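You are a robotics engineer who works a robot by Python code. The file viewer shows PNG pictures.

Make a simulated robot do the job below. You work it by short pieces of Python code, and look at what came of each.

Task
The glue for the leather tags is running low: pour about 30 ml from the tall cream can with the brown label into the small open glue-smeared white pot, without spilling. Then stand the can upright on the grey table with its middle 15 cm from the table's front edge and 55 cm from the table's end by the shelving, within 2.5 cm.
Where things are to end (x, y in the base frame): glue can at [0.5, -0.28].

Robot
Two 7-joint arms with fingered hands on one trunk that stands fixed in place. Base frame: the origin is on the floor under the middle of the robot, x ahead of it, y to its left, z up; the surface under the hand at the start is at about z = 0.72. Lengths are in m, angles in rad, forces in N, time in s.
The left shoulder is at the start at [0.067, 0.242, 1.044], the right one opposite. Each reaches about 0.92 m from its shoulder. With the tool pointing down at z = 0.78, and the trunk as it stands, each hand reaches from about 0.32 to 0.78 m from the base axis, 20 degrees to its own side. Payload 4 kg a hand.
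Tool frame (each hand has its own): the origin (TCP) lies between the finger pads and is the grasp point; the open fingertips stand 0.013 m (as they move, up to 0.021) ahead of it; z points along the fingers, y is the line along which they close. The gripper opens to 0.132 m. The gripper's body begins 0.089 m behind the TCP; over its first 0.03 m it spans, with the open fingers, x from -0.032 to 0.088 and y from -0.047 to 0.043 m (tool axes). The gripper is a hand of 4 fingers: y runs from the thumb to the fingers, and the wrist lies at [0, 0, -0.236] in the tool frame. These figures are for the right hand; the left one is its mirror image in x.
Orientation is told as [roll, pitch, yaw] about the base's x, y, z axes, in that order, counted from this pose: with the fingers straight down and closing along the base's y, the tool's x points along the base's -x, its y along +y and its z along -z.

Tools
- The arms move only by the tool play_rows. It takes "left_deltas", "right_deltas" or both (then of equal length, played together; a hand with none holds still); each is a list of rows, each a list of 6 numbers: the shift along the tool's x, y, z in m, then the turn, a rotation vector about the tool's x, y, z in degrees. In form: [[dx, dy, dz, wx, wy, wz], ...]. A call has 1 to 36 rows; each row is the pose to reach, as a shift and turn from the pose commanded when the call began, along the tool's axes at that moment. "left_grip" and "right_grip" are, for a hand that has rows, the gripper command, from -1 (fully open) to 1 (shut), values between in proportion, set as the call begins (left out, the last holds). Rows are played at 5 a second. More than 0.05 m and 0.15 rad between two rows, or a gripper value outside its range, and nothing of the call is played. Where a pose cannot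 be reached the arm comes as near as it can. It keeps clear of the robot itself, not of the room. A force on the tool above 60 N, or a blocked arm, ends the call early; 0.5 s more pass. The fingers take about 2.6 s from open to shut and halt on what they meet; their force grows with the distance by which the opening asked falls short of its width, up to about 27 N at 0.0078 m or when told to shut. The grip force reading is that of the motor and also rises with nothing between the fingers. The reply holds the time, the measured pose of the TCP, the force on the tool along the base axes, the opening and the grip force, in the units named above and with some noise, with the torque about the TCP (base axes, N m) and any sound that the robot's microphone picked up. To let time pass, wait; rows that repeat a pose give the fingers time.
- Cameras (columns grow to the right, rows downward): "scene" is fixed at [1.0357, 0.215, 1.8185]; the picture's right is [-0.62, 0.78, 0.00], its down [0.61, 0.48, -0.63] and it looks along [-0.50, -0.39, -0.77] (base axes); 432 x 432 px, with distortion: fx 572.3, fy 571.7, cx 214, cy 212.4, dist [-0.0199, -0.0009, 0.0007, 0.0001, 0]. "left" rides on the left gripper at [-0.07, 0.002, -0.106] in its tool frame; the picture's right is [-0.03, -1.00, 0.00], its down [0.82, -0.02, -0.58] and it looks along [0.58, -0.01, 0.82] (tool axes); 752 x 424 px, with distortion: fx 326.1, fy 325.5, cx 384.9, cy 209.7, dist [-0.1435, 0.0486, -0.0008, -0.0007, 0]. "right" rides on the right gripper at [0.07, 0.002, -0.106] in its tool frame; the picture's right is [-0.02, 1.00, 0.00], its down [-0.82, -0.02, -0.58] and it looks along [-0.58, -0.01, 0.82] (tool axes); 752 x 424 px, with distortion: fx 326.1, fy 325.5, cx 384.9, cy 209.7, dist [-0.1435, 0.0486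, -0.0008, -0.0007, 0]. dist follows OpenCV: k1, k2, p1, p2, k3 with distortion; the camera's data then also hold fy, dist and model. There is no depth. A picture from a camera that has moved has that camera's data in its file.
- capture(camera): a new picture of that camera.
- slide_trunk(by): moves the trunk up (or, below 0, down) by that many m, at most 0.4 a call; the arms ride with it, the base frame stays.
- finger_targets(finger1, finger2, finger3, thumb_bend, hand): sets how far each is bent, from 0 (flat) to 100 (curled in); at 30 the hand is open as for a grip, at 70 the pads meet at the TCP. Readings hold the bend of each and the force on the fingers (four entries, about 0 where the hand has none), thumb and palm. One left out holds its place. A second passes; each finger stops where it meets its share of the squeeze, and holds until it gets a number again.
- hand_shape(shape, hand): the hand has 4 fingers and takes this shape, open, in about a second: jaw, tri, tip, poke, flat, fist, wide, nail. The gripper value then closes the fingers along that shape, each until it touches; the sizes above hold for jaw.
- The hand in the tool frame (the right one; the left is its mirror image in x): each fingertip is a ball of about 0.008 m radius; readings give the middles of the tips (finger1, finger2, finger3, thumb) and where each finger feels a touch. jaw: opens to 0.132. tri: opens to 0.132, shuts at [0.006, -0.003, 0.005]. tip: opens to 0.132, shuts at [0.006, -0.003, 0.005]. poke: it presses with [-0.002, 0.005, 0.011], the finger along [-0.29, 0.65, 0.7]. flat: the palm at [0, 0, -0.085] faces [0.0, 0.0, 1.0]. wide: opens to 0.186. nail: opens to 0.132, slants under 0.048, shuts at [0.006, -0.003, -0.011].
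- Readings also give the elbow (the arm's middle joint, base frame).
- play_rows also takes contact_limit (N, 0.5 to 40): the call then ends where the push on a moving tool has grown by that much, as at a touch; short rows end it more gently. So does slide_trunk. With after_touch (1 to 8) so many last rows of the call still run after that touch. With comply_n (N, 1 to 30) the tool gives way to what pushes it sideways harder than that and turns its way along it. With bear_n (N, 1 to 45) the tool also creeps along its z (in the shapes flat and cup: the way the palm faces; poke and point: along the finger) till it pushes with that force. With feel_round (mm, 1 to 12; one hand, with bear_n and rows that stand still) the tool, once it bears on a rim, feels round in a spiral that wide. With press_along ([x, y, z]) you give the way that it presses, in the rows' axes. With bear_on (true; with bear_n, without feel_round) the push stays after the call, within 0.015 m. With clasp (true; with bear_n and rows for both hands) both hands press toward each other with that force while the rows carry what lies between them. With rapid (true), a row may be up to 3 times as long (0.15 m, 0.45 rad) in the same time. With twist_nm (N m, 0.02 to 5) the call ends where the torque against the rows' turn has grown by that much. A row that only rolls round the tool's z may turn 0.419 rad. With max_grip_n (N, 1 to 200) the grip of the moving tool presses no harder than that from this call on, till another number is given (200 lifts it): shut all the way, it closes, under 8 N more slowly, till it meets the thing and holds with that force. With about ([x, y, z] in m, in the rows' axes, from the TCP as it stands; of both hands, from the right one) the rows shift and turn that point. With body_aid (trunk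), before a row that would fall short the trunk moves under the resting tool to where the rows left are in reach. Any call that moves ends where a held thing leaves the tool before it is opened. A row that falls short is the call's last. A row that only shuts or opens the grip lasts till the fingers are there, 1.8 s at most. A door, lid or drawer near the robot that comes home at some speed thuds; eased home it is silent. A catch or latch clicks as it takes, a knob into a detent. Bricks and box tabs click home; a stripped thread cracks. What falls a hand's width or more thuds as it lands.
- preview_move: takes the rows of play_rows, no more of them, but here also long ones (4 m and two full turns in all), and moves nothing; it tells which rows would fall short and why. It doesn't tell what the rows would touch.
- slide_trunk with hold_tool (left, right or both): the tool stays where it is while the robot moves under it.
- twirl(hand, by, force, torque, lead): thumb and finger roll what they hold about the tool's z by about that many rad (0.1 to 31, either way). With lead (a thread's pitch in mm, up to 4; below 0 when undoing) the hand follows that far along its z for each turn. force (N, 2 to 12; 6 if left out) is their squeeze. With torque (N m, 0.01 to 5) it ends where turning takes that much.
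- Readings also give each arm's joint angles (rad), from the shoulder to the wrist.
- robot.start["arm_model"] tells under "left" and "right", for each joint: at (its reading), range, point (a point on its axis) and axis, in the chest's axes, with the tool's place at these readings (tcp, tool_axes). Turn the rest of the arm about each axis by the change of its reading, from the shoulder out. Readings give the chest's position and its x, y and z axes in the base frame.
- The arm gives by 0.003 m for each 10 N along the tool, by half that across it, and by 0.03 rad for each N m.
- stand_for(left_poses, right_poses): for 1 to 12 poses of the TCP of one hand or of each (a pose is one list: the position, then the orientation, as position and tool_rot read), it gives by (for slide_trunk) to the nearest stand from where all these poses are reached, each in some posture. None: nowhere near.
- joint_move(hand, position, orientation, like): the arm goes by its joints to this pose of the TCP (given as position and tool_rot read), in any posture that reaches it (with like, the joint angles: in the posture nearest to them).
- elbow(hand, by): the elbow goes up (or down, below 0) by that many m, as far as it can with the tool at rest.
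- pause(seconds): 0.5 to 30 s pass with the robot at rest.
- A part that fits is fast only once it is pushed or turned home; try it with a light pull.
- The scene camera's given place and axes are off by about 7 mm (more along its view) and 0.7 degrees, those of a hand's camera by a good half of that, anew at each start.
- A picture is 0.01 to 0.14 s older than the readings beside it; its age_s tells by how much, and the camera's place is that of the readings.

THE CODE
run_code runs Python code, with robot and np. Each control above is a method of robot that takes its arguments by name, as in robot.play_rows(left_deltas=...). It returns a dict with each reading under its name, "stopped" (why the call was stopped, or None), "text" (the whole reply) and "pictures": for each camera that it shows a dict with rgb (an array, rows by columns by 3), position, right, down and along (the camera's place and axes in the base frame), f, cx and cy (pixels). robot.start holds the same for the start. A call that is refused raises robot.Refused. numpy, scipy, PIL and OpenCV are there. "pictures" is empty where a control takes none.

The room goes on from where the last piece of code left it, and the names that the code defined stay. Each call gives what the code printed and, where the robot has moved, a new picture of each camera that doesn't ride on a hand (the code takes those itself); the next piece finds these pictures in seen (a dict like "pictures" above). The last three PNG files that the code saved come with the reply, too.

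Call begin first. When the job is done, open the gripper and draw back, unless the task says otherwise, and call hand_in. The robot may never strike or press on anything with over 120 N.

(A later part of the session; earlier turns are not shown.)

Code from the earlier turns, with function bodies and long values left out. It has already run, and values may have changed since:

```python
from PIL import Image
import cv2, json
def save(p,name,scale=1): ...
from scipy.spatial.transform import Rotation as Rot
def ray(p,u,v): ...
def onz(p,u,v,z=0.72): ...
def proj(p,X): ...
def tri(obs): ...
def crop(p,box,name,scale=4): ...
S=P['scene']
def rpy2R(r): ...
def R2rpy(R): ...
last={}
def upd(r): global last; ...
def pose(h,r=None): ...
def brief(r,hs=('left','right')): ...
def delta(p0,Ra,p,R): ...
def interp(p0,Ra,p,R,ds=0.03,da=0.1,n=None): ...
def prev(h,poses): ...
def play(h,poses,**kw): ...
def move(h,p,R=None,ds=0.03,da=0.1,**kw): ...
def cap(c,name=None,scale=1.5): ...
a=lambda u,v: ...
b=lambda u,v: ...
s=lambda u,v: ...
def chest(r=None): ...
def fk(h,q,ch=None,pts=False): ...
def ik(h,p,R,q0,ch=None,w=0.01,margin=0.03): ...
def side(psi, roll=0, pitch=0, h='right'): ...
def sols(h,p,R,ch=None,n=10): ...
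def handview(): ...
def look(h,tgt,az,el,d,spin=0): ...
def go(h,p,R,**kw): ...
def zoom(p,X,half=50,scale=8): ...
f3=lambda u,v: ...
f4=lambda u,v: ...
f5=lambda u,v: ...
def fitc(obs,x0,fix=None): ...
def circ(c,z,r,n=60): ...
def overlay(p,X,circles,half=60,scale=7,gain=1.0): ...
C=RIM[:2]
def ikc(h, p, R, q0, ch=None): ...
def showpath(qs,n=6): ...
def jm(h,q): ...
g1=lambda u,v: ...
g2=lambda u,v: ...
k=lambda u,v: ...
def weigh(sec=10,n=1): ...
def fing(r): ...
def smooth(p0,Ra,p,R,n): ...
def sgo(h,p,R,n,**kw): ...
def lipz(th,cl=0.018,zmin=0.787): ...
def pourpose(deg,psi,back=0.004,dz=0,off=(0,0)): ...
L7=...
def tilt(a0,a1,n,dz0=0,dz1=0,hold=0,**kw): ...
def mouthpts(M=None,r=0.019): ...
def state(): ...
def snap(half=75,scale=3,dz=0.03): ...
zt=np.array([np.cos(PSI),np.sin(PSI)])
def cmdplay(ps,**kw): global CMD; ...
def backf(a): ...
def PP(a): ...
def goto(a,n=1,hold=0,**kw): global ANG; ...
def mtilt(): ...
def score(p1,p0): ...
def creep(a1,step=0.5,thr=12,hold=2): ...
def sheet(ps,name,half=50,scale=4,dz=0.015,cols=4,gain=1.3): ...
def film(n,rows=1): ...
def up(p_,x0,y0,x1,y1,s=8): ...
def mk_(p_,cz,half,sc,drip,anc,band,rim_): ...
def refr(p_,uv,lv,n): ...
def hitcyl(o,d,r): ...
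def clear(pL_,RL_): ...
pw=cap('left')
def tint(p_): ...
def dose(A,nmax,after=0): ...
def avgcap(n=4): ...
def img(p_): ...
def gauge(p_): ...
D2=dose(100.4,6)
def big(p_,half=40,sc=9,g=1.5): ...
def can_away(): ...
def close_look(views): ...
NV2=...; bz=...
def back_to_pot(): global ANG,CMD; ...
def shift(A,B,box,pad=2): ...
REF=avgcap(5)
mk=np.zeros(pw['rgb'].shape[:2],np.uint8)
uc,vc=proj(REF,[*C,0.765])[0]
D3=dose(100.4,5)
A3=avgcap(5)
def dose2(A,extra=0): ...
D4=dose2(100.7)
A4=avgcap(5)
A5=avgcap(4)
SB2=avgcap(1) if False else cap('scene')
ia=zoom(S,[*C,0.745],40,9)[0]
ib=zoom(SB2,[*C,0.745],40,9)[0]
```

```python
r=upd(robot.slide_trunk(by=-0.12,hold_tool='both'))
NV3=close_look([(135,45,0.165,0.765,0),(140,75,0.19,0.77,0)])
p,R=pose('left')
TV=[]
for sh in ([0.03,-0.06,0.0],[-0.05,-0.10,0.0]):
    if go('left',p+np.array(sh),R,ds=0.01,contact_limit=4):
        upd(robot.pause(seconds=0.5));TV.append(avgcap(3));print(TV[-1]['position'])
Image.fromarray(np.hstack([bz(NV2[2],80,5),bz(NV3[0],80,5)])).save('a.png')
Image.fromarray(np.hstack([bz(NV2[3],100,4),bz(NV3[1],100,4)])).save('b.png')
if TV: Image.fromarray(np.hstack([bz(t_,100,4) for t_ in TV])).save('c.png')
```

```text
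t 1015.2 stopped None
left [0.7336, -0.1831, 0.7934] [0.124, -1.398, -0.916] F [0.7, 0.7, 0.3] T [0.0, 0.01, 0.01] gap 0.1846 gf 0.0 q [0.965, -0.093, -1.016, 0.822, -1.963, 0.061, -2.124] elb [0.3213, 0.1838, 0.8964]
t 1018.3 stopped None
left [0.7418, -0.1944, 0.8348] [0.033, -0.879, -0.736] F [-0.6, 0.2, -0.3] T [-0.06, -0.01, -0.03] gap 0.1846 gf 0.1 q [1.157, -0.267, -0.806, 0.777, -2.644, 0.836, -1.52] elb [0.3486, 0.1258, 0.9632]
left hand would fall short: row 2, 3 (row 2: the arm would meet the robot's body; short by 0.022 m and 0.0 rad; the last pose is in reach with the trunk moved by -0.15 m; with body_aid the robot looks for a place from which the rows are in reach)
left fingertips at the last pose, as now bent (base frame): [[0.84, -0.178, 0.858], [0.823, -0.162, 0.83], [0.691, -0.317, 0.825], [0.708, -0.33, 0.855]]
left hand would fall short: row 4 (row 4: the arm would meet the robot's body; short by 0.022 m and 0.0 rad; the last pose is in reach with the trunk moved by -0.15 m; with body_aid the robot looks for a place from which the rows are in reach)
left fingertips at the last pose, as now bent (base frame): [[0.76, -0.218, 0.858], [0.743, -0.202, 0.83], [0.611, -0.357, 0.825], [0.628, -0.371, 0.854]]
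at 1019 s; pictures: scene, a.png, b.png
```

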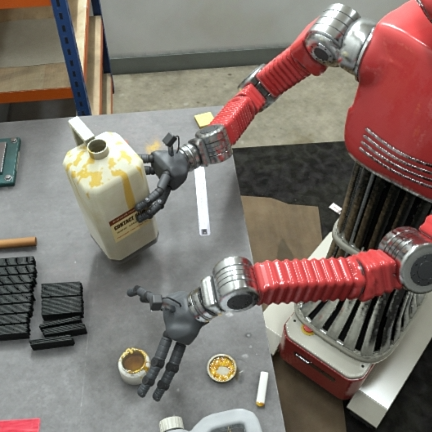

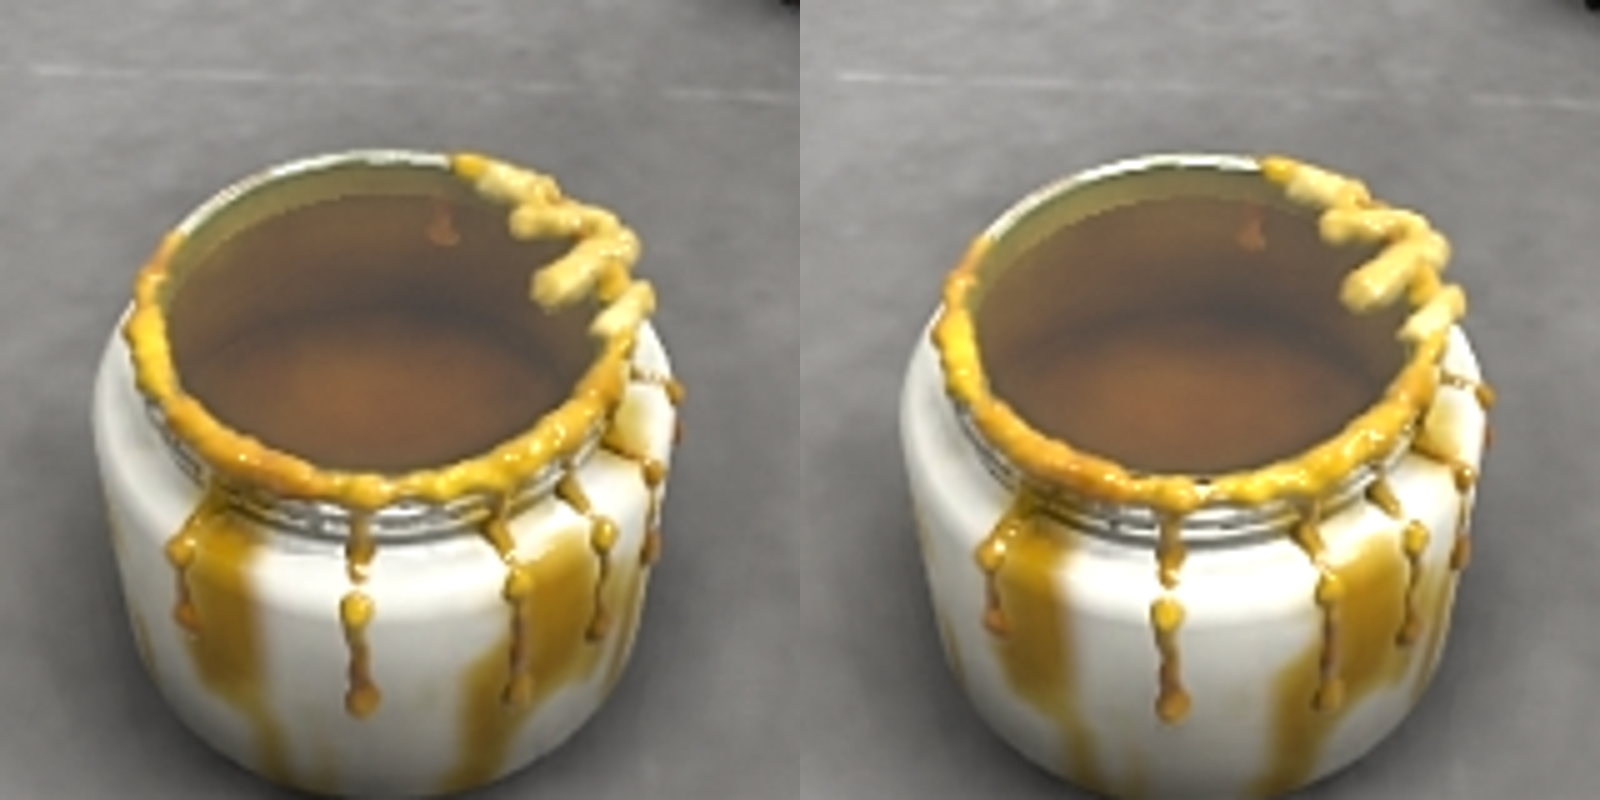

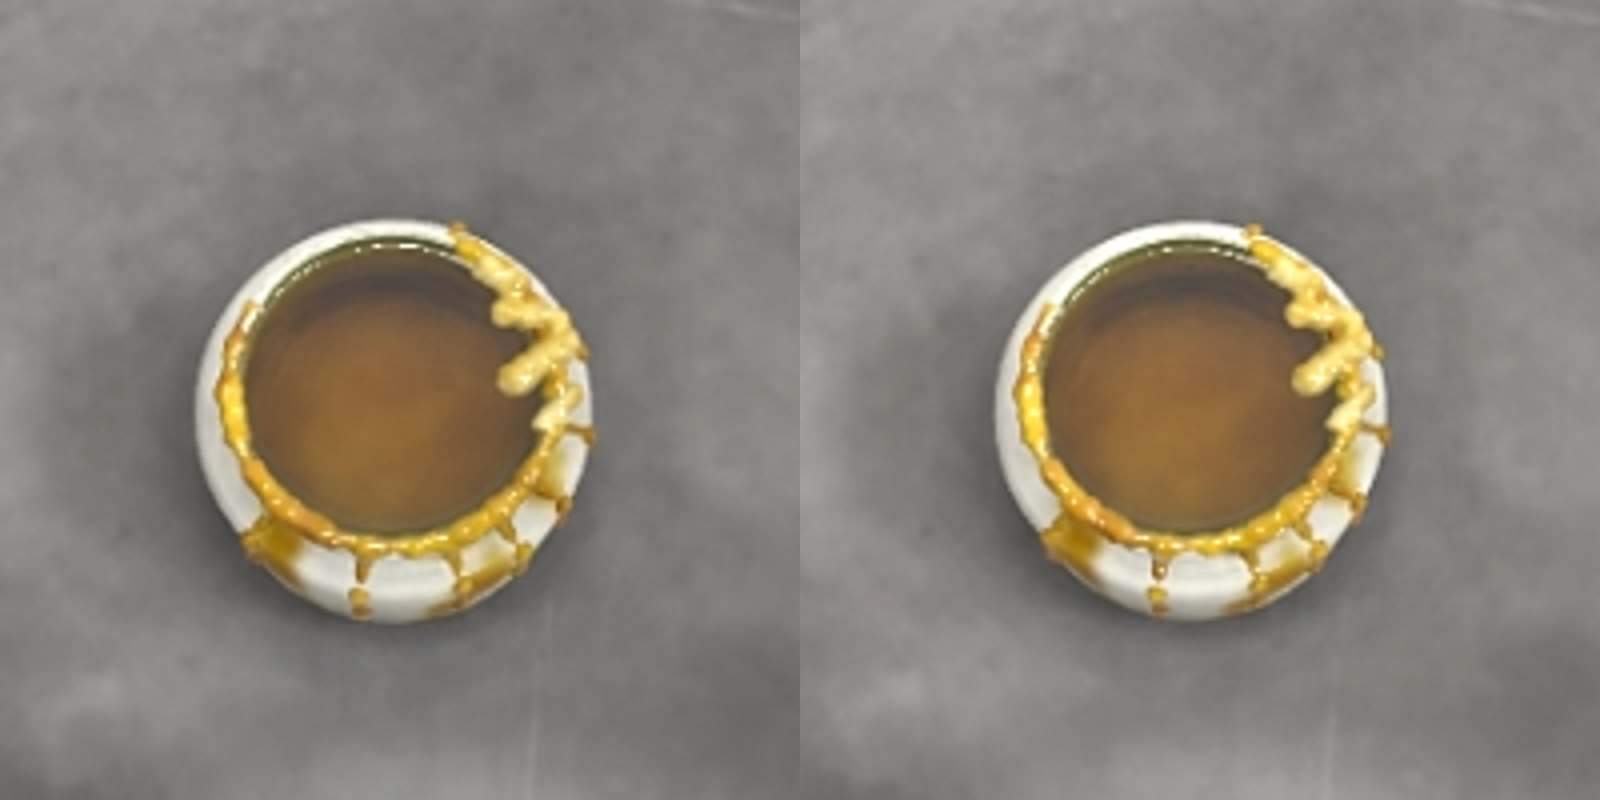

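```python
go('left',pose('left')[0]+[-0.02,0.02,0.05],pose('left')[1])
fr=[D2[-3][2],D2[-2][2],D2[-1][2],D4[-3][2],D4[-2][2],D4[-1][2]]
ims=[]
for p_ in fr:
    q_=dict(p_);q_['rgb']=np.clip(img(p_)*1.45,0,255).astype(np.uint8);ims.append(np.array(zoom(q_,[*C,0.755],38,7)[0]))
Image.fromarray(np.vstack([np.hstack(ims[:3]),np.hstack(ims[3:])])).save('a.png')
gauge(D4[-2][2]);gauge(D4[-1][2]);gauge(A5)
```

```text
t 1020.6 stopped None
left [0.7223, -0.1731, 0.8846] [0.033, -0.879, -0.736] F [-0.3, 0.3, -0.1] T [-0.03, -0.01, -0.01] gap 0.1846 gf 0.2 q [1.197, -0.122, -0.942, 1.056, -2.56, 0.981, -1.351] elb [0.3652, 0.1748, 0.9684]
drip (array([ 0.2, -0.5]), 0.95) arc (array([ 0.15, -0.45]), 0.97) pot (array([0. , 0.1]), 0.98) -> rise mm: 2.0 1.8
drip (array([0.  , 0.05]), 0.97) arc (array([0., 0.]), 0.98) pot (array([0., 0.]), 1.0) -> rise mm: -0.2 -0.0
drip (array([-0.25,  0.15]), 0.94) arc (array([0.  , 0.05]), 0.97) pot (array([-0.2,  0. ]), 0.87) -> rise mm: -0.5 -0.2
at 1021 s; pictures: scene, a.png
```

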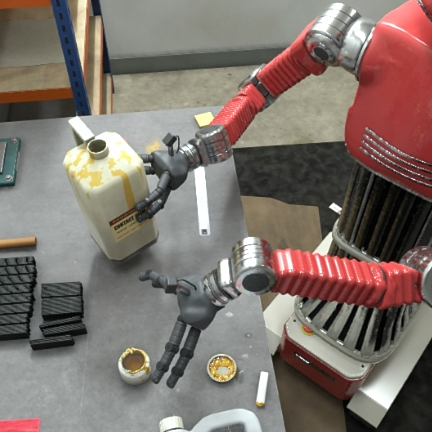

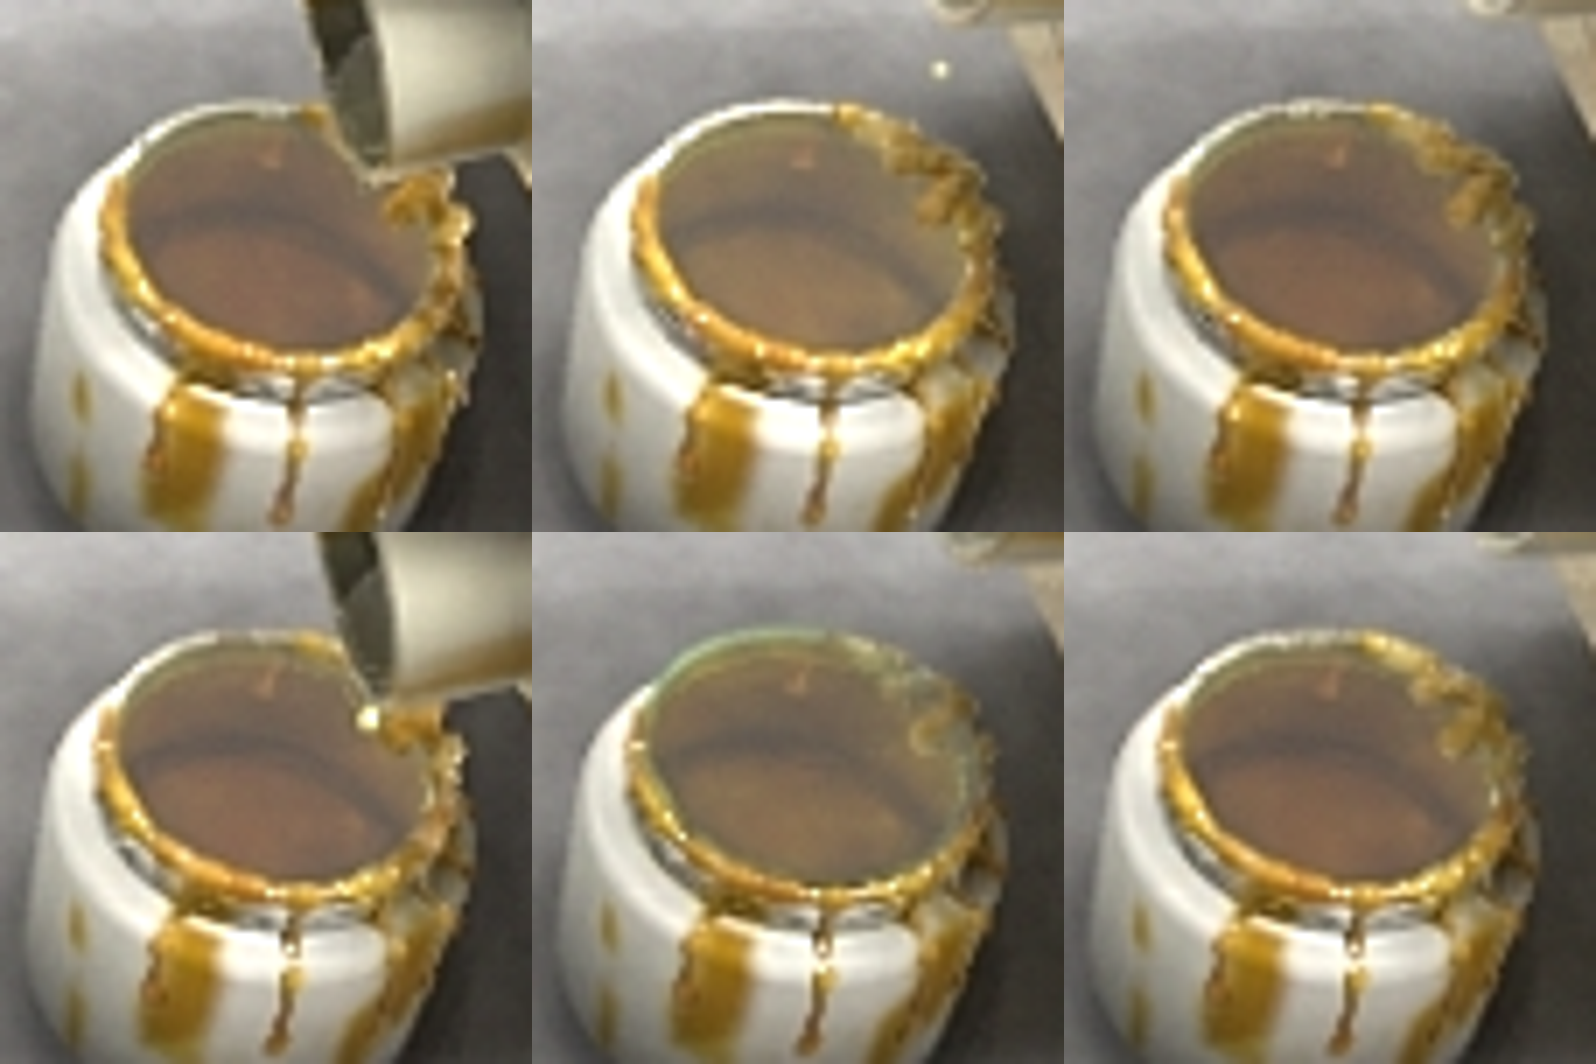

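```python
w5=weigh(30,3);print(w5[:,2],w5.mean(0))
p,R=pose('right');cc=p+R@np.array([0,0,0.028])
pv,Rv=look('left',cc,np.radians(88),np.radians(25),0.50,np.radians(-15));print(pv)
if go('left',pv,Rv,ds=0.02):
    upd(robot.pause(seconds=0.5));LC=cap('left','a.png')
    im,oc=zoom(LC,cc,130,4);im.save('b.png');print(oc)
```

```text
[-5.61 -5.58 -5.57] [ 0.0067 -0.0067 -5.5867]
[ 0.5679 -0.0904  1.0764]
t 1114.5 stopped None
left [0.5675, -0.0906, 1.0764] [-2.208, -1.302, 0.739] F [-0.6, 0.3, -0.5] T [-0.01, -0.04, -0.01] gap 0.1846 gf 0.1 q [0.857, 0.199, -0.539, 1.653, -1.335, 0.84, -2.25] elb [0.306, 0.2963, 0.8759]
(np.int64(254), np.int64(79))
at 1115 s; pictures: scene, a.png, b.png
```

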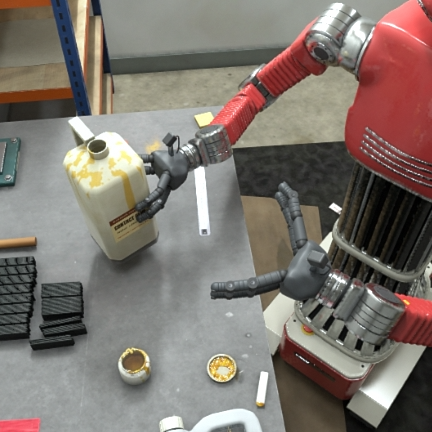

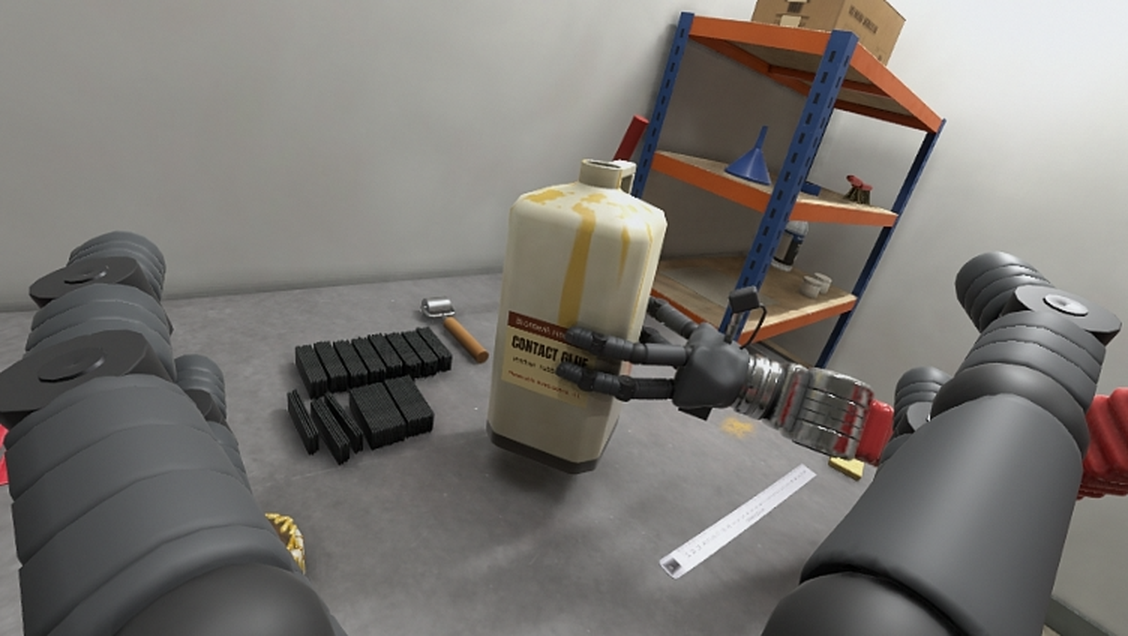

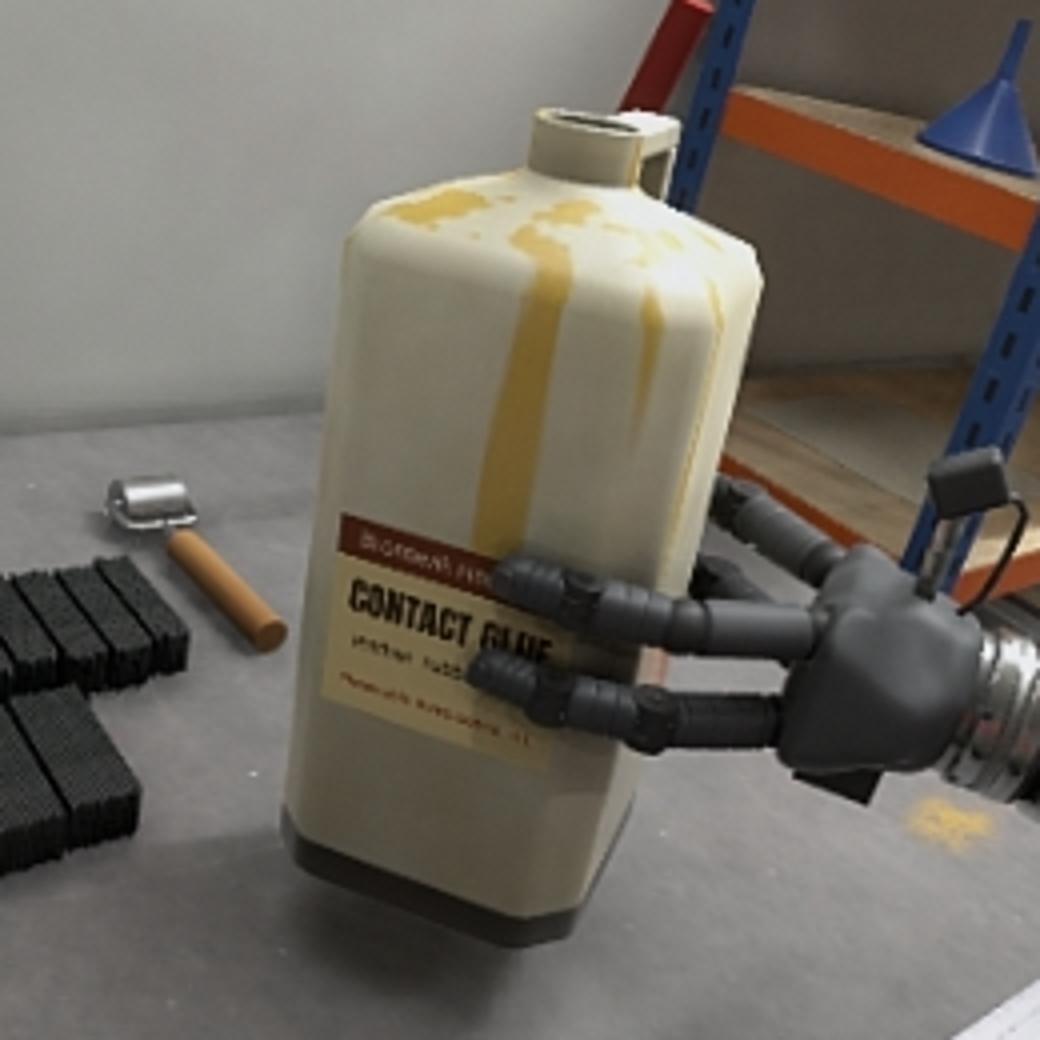

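```python
p,R=pose('right')
def tl(u,v,y):
    o,d=ray(LC,oc[0]+(u+.5)/4-.5,oc[1]+(v+.5)/4-.5);o=R.T@(o-p);d=R.T@d;return o+d*(y-o[1])/d[1]
A_=tl(297,864,-0.066);B_=tl(520,947,-0.066);M_=tl(590,120,-0.003);l1=tl(342,512,-0.066);l2=tl(322,698,-0.066);l3=tl(548,770,-0.066)
print(A_,B_,M_,l1,l2,l3)
base=(A_+B_)/2
print('lean',np.degrees(np.arctan2(M_[2]-base[2],M_[0]-base[0])),np.degrees(np.arctan2(B_[0]-A_[0],A_[2]-B_[2])),np.degrees(np.arctan2(l3[0]-l2[0],l2[2]-l3[2])),np.degrees(np.arctan2(l1[2]-l2[2],l1[0]-l2[0])),'base',base)
e1,e2=onz(S,603/2.5,490/2.5)[:2],onz(S,712/2.5,1075/2.5)[:2];n1,n2=onz(S,0,306/2.5)[:2],onz(S,430/2.5,276/2.5)[:2]
def dl(P_,a_,b_): d=(b_-a_)/np.linalg.norm(b_-a_);return abs(d[0]*(P_-a_)[1]-d[1]*(P_-a_)[0])
T_=np.array([0.5,-0.28]);print('front',dl(T_,e1,e2),'end',dl(T_,n1,n2))
```

```text
[-0.1451 -0.066   0.0637] [-0.1375 -0.066  -0.0308] [ 0.1511 -0.003   0.0405] [ 0.0107 -0.066   0.0743] [-0.065  -0.066   0.0675] [-0.0558 -0.066  -0.0202]
lean 4.703428380989217 4.647337380739101 5.9593013128462315 5.1303870358253185 base [-0.1413 -0.066   0.0165]
front 0.14879071754758347 end 0.5605557299875317
at 1115 s; pictures: none, as the robot has not moved
```

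```python
pv,Rv=look('left',np.array([0.5,-0.28,0.85]),np.radians(80),np.radians(28),0.50,np.radians(-25));print(pv)
go('left',pv,Rv,ds=0.02)
r=upd(robot.slide_trunk(by=0.12,hold_tool='both'));brief(r)
BASEP=np.array([-0.143,0,0.014]);Rp=side(0.1,0,-0.084)
pt=np.array([0.5,-0.28,0.72])-Rp@BASEP;print(pt)
if sgo('right',pt+[0,0,0.045],Rp,20):
    sgo('right',pt+[0,0,0.018],Rp,8)
    LD=cap('left','a.png')
```

```text
[0.5579 0.043  1.0288]
t 1117.2 stopped None
left [0.5571, 0.042, 1.0272] [-1.795, -1.204, 0.279] F [0.3, -0.6, 0.0] T [-0.02, 0.0, -0.02] gap 0.1846 gf 0.1 q [0.747, 0.433, -0.377, 1.672, -1.117, 1.089, -2.236] elb [0.264, 0.3807, 0.8673]
t 1119.7 stopped None
left [0.5586, 0.0428, 1.0265] [-1.798, -1.206, 0.28] F [-0.3, 0.6, -0.1] T [0.01, -0.02, 0.01] gap 0.1846 gf 0.0 q [0.574, 0.347, -0.38, 1.403, -1.087, 1.194, -2.574] elb [0.2256, 0.35, 0.959]
right [0.5289, -0.4195, 0.9145] [-2.458, 1.566, 0.434] F [0.4, -0.1, -5.4] T [0.06, 0.11, -0.01] gap 0.1217 gf 26.7 q [-0.223, 0.297, 0.14, 1.916, 2.314, 0.246, -0.421] elb [-0.028, -0.3485, 0.9034]
[ 0.4742 -0.2826  0.8613]
t 1124.7 stopped None
right [0.4744, -0.2838, 0.9071] [3.13, 1.486, 0.09] F [-0.4, 0.4, -5.8] T [0.0, 0.12, 0.0] gap 0.1217 gf 27.6 q [-0.391, 0.162, 0.098, 2.009, 2.3, -0.141, -0.529] elb [-0.0856, -0.3036, 0.905]
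t 1126.9 stopped None
right [0.4731, -0.2833, 0.8795] [3.131, 1.49, 0.091] F [-0.2, -0.3, -5.1] T [-0.01, 0.14, -0.02] gap 0.1217 gf 27.5 q [-0.375, 0.084, 0.14, 1.925, 2.285, -0.243, -0.572] elb [-0.0848, -0.2772, 0.9022]
at 1127 s; pictures: scene, a.png
```

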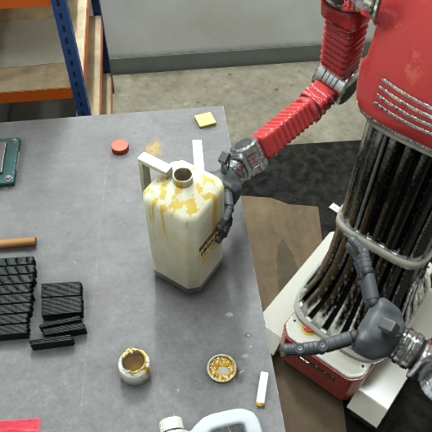

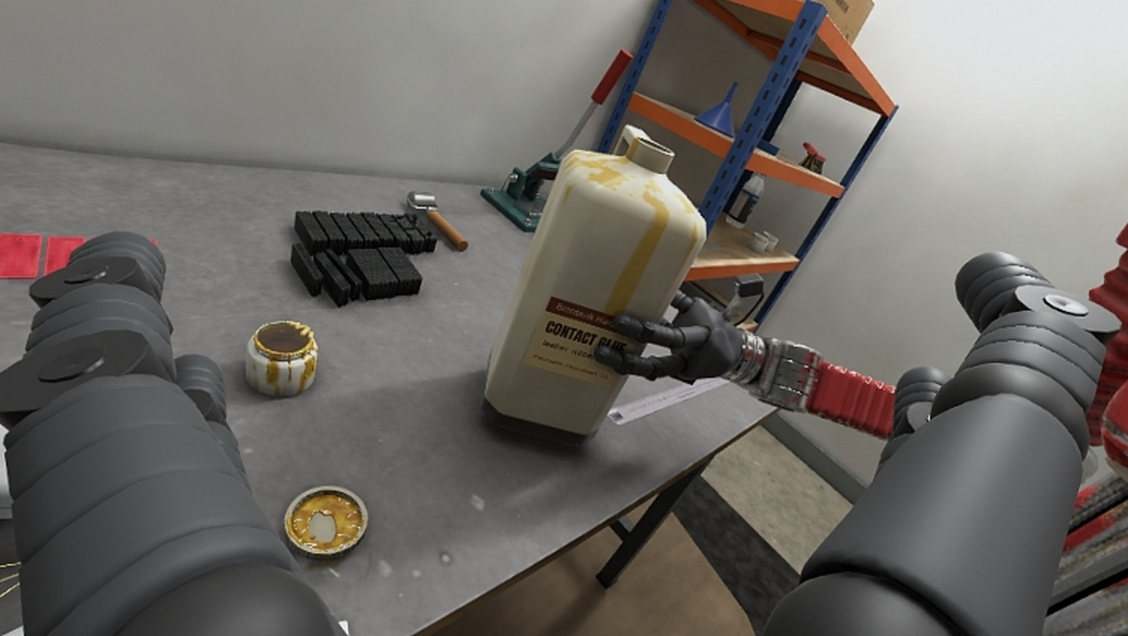

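```python
p,R=pose('right')
r=play('right',interp(p,R,pt+[0,0,-0.006],Rp,ds=0.0015),contact_limit=4);brief(r,['right'])
r=upd(robot.pause(seconds=1.5));print(r['right_mean force'],r['right_ft_torque'],r['right_position'])
LD=cap('left');zoom(LD,[0.5,-0.28,0.76],70,7)[0].save('a.png')
```

```text
STOP stopped in row 15 (right hand): the force on the tool changed by as much as was asked; the commanded pose now lies on the row's line, as far along as the tool got
t 1131.0 stopped stopped in row 15 (right hand): the force on the tool changed by as much as was asked; the commanded pose now lies on the row's line, as far along as the tool got
right [0.4755, -0.2822, 0.8612] [-3.126, 1.488, 0.117] F [-0.2, 0.1, -3.8] T [0.06, 0.1, -0.02] gap 0.1217 gf 27.0 q [-0.358, 0.035, 0.169, 1.862, 2.281, -0.311, -0.606] elb [-0.0804, -0.258, 0.8989]
[-0.19, 0.31, -5.06] [0.05, 0.11, -0.02] [0.4756, -0.2823, 0.8613]
at 1133 s; pictures: scene, a.png
```

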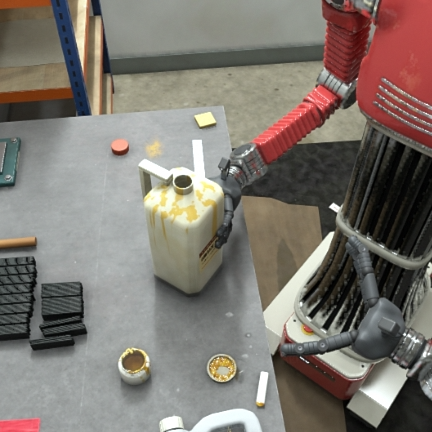

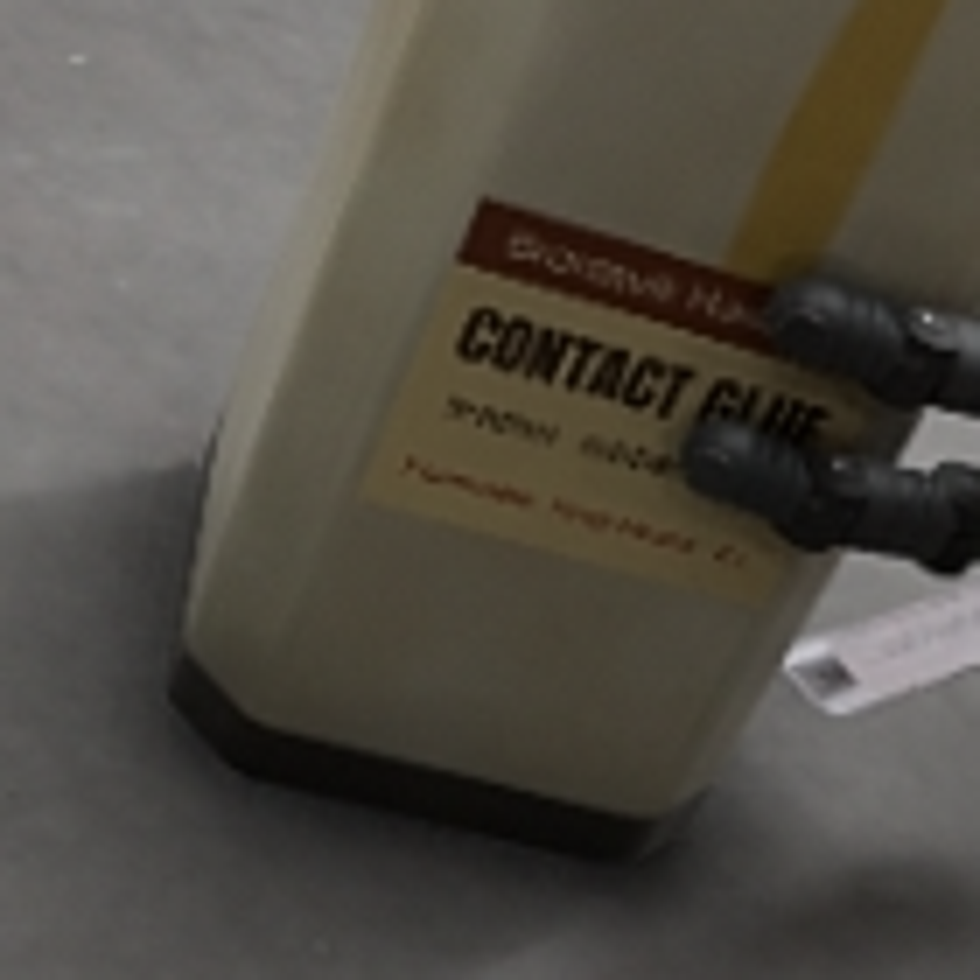

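```python
for i in range(6):
    p,R=pose('right');dv=R.T@np.array([0,0,-0.0006])
    r=upd(robot.play_rows(right_deltas=[[*map(float,dv),0,0,0]]*5));fz=r['right_mean force'][2];print(r['right_position'],r['right_mean force'],r['right_ft_torque'])
    if fz>-1.0:break
if fz>-2.5:
    r=upd(robot.play_rows(right_deltas=[[0]*6]*6,right_grip=1,max_grip_n=3));print(r['right_mean force'],r['right_ft_torque']);fing(r)
    r=upd(robot.play_rows(right_deltas=[[0]*6]*5,right_grip=-0.5));print(r['right_mean force']);fing(r)
    r=upd(robot.play_rows(right_deltas=[[0]*6]*6,right_grip=-1));print(r['right_mean force']);fing(r)
cap('left','a.png');
```

```text
[0.4755, -0.2823, 0.8612] [0.43, -0.92, -3.5] [0.08, 0.15, -0.02]
[0.4759, -0.2818, 0.8611] [-0.29, -1.52, -1.54] [0.09, 0.12, 0.0]
[0.476, -0.2824, 0.8607] [-0.14, -0.8, 0.82] [0.17, 0.11, 0.01]
[0.09, -1.38, 1.41] [0.09, 0.07, 0.0]
0.1245 2.8 [33.0, 33.0, 32.0, 32.0] [3.3, 2.2, 2.3, 0.0, 2.2, 0.0] [[0.0179, 0.069, 0.0061], [-0.0182, 0.0687, 0.0054], [-0.0182, -0.0704, 0.0046], [0.0194, -0.0706, 0.0056]] {'right_touch': [[0.0184, 0.0631, 0.0006], [-0.0176, 0.0628, -0.0004], [-0.0185, -0.0644, -0.0008], [0.0193, -0.0634, 0.001]]}
[0.1, -0.02, -0.29]
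0.1351 0.1 [27.0, 27.0, 27.0, 30.0] [0.1, 0.0, 0.1, 0.0, 0.0, 0.0] [[0.0183, 0.077, 0.003], [-0.0177, 0.0782, 0.0022], [-0.0176, -0.0778, 0.0034], [0.0188, -0.078, 0.0032]] {}
[0.05, 0.04, -0.05]
0.1855 0.1 [1.0, 1.0, 2.0, 0.0] [0.0, 0.0, 0.0, 0.1, 0.1, 0.1] [[0.0177, 0.1027, -0.0121], [-0.0183, 0.103, -0.0131], [-0.0176, -0.1022, -0.0127], [0.0186, -0.1011, -0.0145]] {}
at 1144 s; pictures: scene, a.png
```

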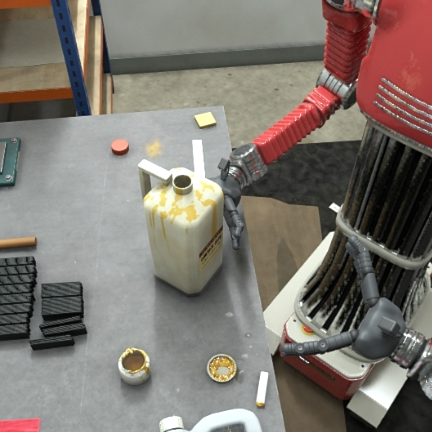

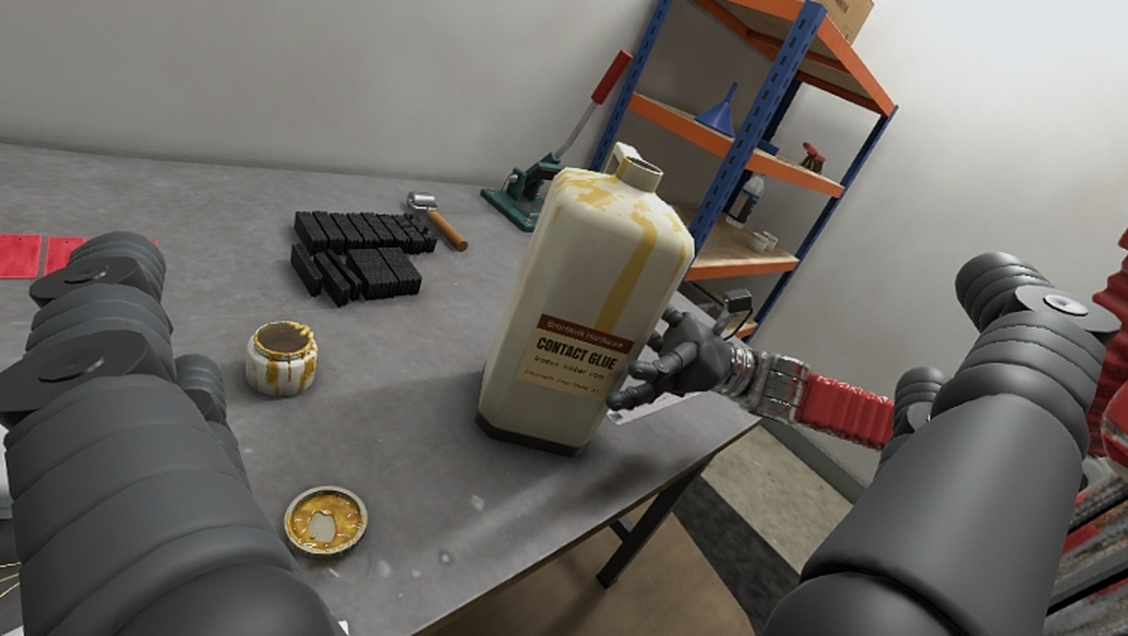

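```python
p,R=pose('right')
if go('right',p-0.075*np.array([np.cos(0.1),np.sin(0.1),0])+[0,0,0.01],side(0.15),ds=0.01,contact_limit=4):
    if go('right',[0.36,-0.40,0.93],side(0.35),ds=0.02):
        upd(robot.pause(seconds=1));RF=cap('right','a.png')
LF=cap('left');SF=cap('scene')
oct_=np.array([[.064,.044],[.044,.064],[-.044,.064],[-.064,.044],[-.064,-.044],[-.044,-.064],[.044,-.064],[.064,-.044]])
Rz=Rot.from_rotvec([0,0,0.11]).as_matrix()[:2,:2]
O=np.vstack([np.linspace(oct_[i],oct_[(i+1)%8],6) for i in range(8)])@Rz.T+[0.5,-0.28]
O=np.c_[O,np.full(len(O),0.72)]
cs=[(O,'red'),(circ([0.5,-0.28],1.02,0.019),'lime')]
ims=[overlay(LF,[0.5,-0.28,0.87],cs,125,3,1.3),overlay(SF,[0.5,-0.28,0.87],cs,75,5)]
Image.fromarray(np.hstack([np.array(i_) for i_ in ims])).save('b.png')
```

```text
t 1147.0 stopped None
right [0.3999, -0.2888, 0.8695] [3.116, 1.566, 0.118] F [0.0, 0.1, 0.6] T [0.02, -0.02, 0.01] gap 0.1855 gf 0.0 q [-0.585, 0.112, 0.182, 2.044, 2.262, -0.288, -0.503] elb [-0.1477, -0.2856, 0.9344]
t 1148.8 stopped None
right [0.3612, -0.4009, 0.931] [0.253, 1.564, -2.535] F [-0.4, 0.0, 0.2] T [-0.02, 0.0, 0.03] gap 0.1855 gf 0.1 q [-0.735, 0.435, 0.501, 2.03, 2.426, -0.574, -0.239] elb [-0.1704, -0.407, 0.9893]
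at 1150 s; pictures: scene, a.png, b.png
```

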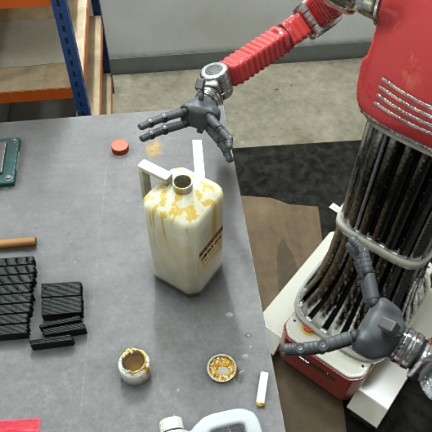

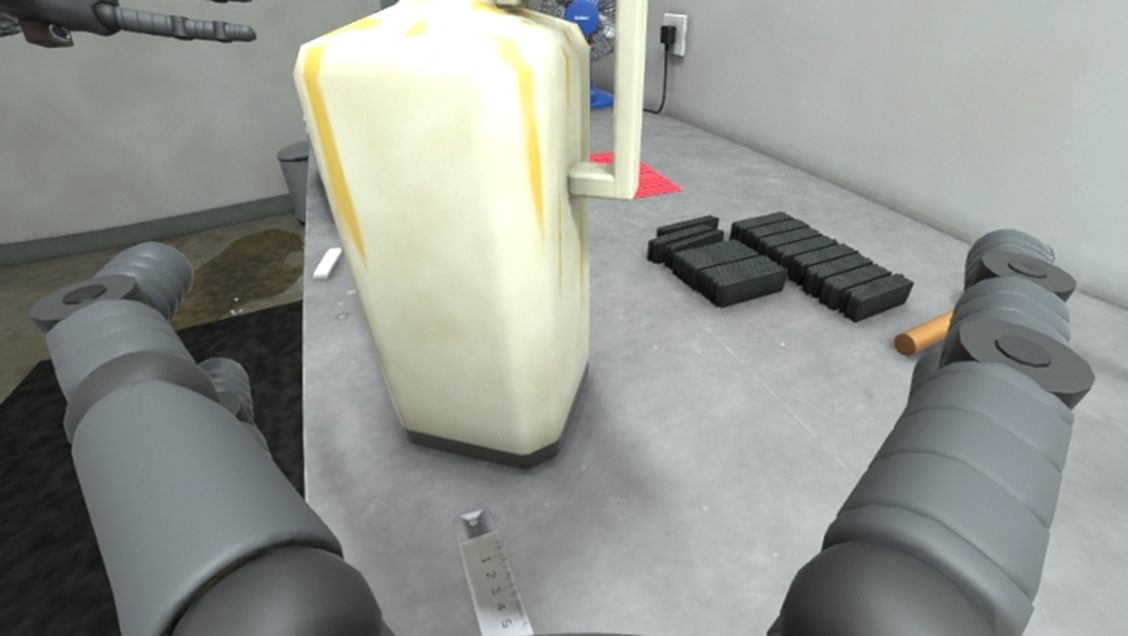

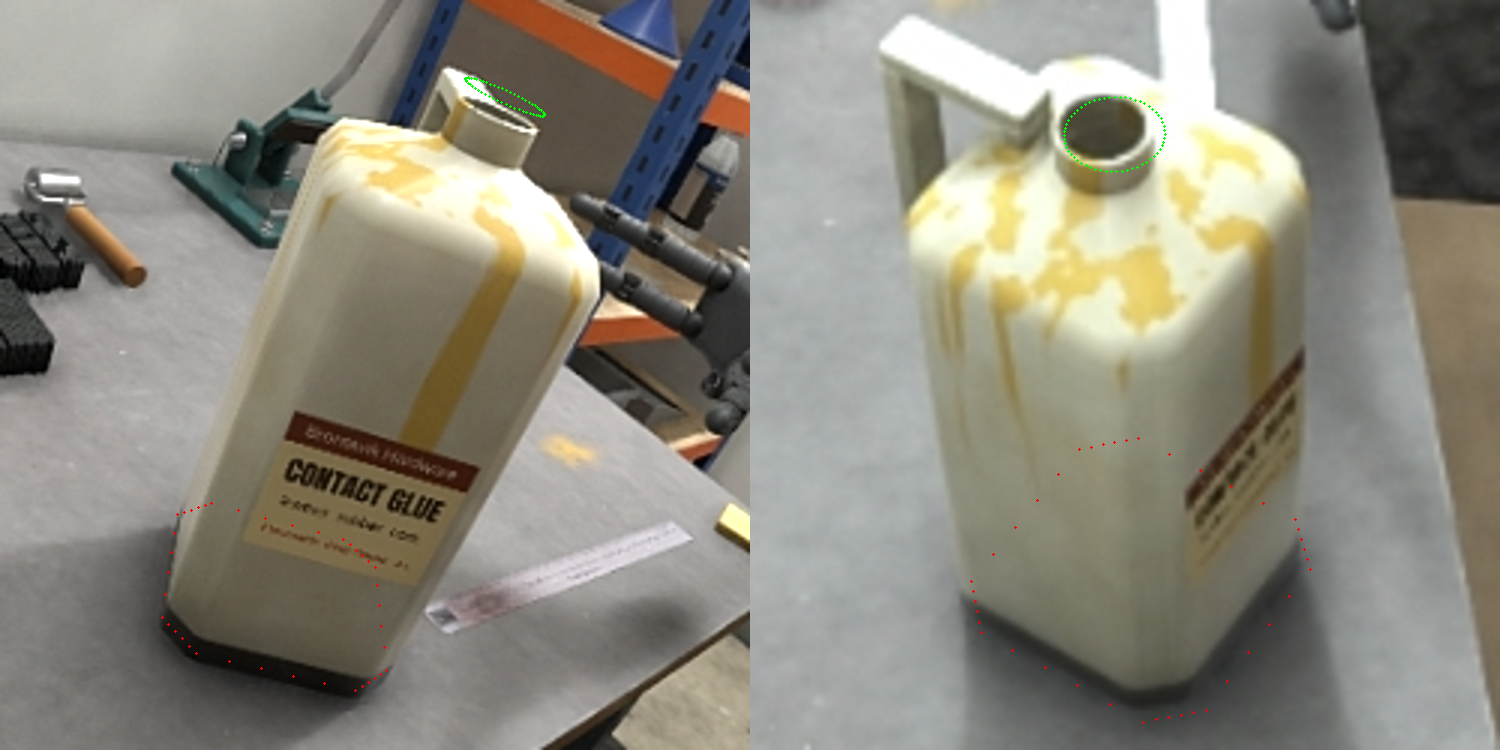

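```python
upd(robot.hand_shape(shape='jaw',hand='right'))
if go('right',[0.40,-0.55,0.97],side(0.35),ds=0.02,contact_limit=5) and go('right',[0.62,-0.54,0.97],side(0.85),ds=0.02,contact_limit=5):
    upd(robot.pause(seconds=1));RG_=cap('right','a.png')
    zoom(RG_,[*C,0.74],45,9)[0].save('b.png')
```

```text
t 1157.5 stopped None
right [0.3998, -0.5505, 0.9682] [-2.785, 1.566, 0.708] F [0.3, -0.4, -0.4] T [-0.02, 0.02, 0.0] gap 0.1314 gf 0.1 q [-0.548, 0.635, 0.696, 1.663, 2.45, -0.831, -0.063] elb [-0.0988, -0.4687, 0.9971]
right hand would fall short: row 8 (row 8: the arm is stretched; short by 0.013 m and 0.035 rad; the last pose is in reach with the trunk moved by -0.05 m; with body_aid the robot looks for a place from which the rows are in reach)
right fingertips at the last pose, as now bent (base frame): [[0.68, -0.585, 0.987], [0.679, -0.584, 0.951], [0.568, -0.487, 0.952], [0.568, -0.487, 0.989]]
at 1158 s; pictures: scene
```

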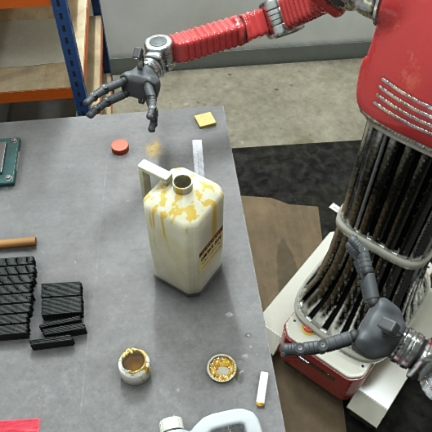

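```python
if go('right',[0.58,-0.54,0.98],side(0.68),ds=0.02,contact_limit=5):
    upd(robot.pause(seconds=1));RG_=cap('right','a.png')
    zoom(RG_,[*C,0.74],45,9)[0].save('b.png')
```

```text
t 1165.7 stopped None
right [0.5793, -0.5395, 0.9794] [2.582, 1.57, 0.117] F [-0.3, -0.3, -0.3] T [0.0, -0.01, -0.04] gap 0.1314 gf 0.0 q [0.347, 0.848, 0.103, 0.906, 2.365, -1.225, -0.099] elb [0.1281, -0.5124, 1.0248]
at 1167 s; pictures: scene, a.png, b.png
```

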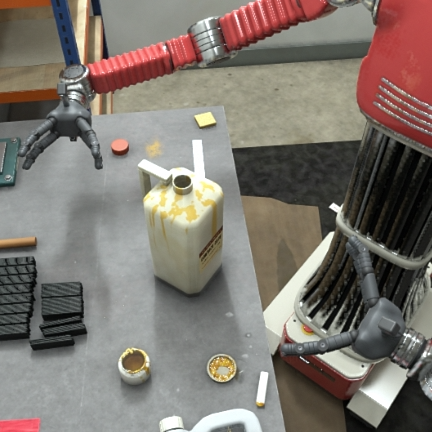

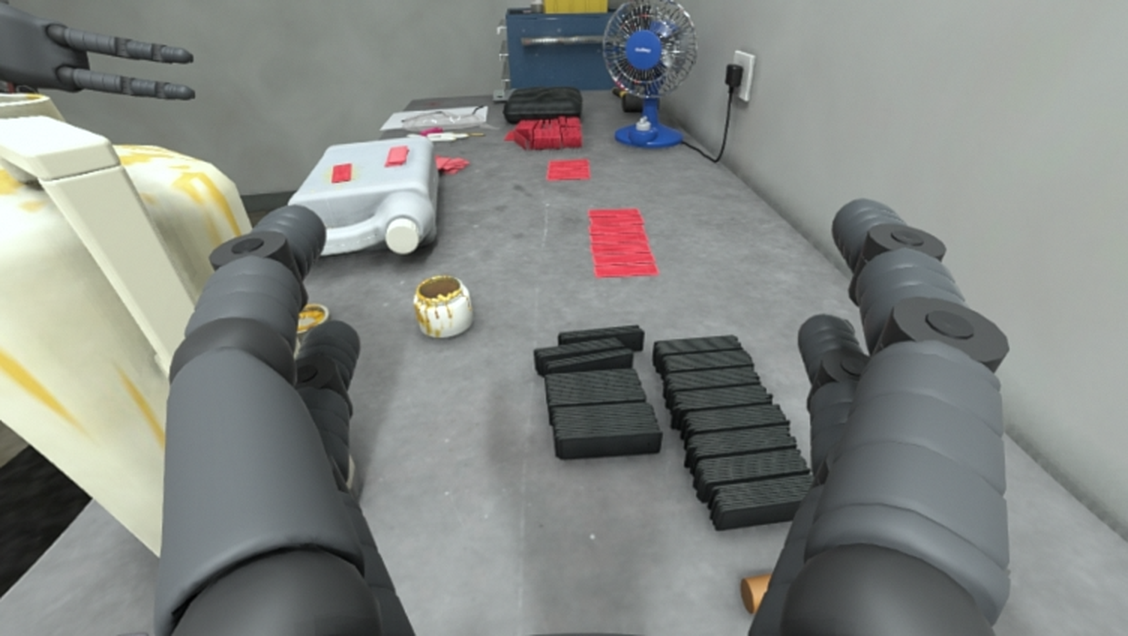

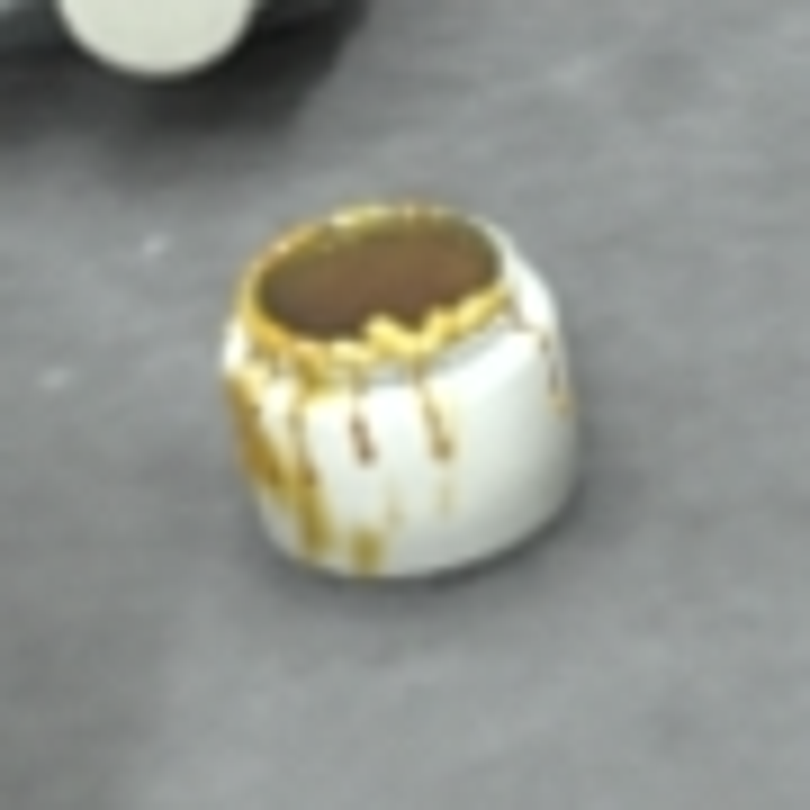

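```python
go('right',[0.38,-0.57,1.02],side(0.2),ds=0.02,contact_limit=5)
r=upd(robot.pause(seconds=2));cap('scene','a.png',2);cap('left','b.png');
```

```text
t 1175.5 stopped None
right [0.3803, -0.5703, 1.0201] [0.579, 1.565, -2.352] F [0.8, -0.1, -0.2] T [0.0, -0.01, 0.01] gap 0.1314 gf 0.0 q [-0.682, 0.614, 0.84, 1.845, 2.402, -0.656, 0.089] elb [-0.1382, -0.4637, 1.018]
at 1177 s; pictures: scene, a.png, b.png
```

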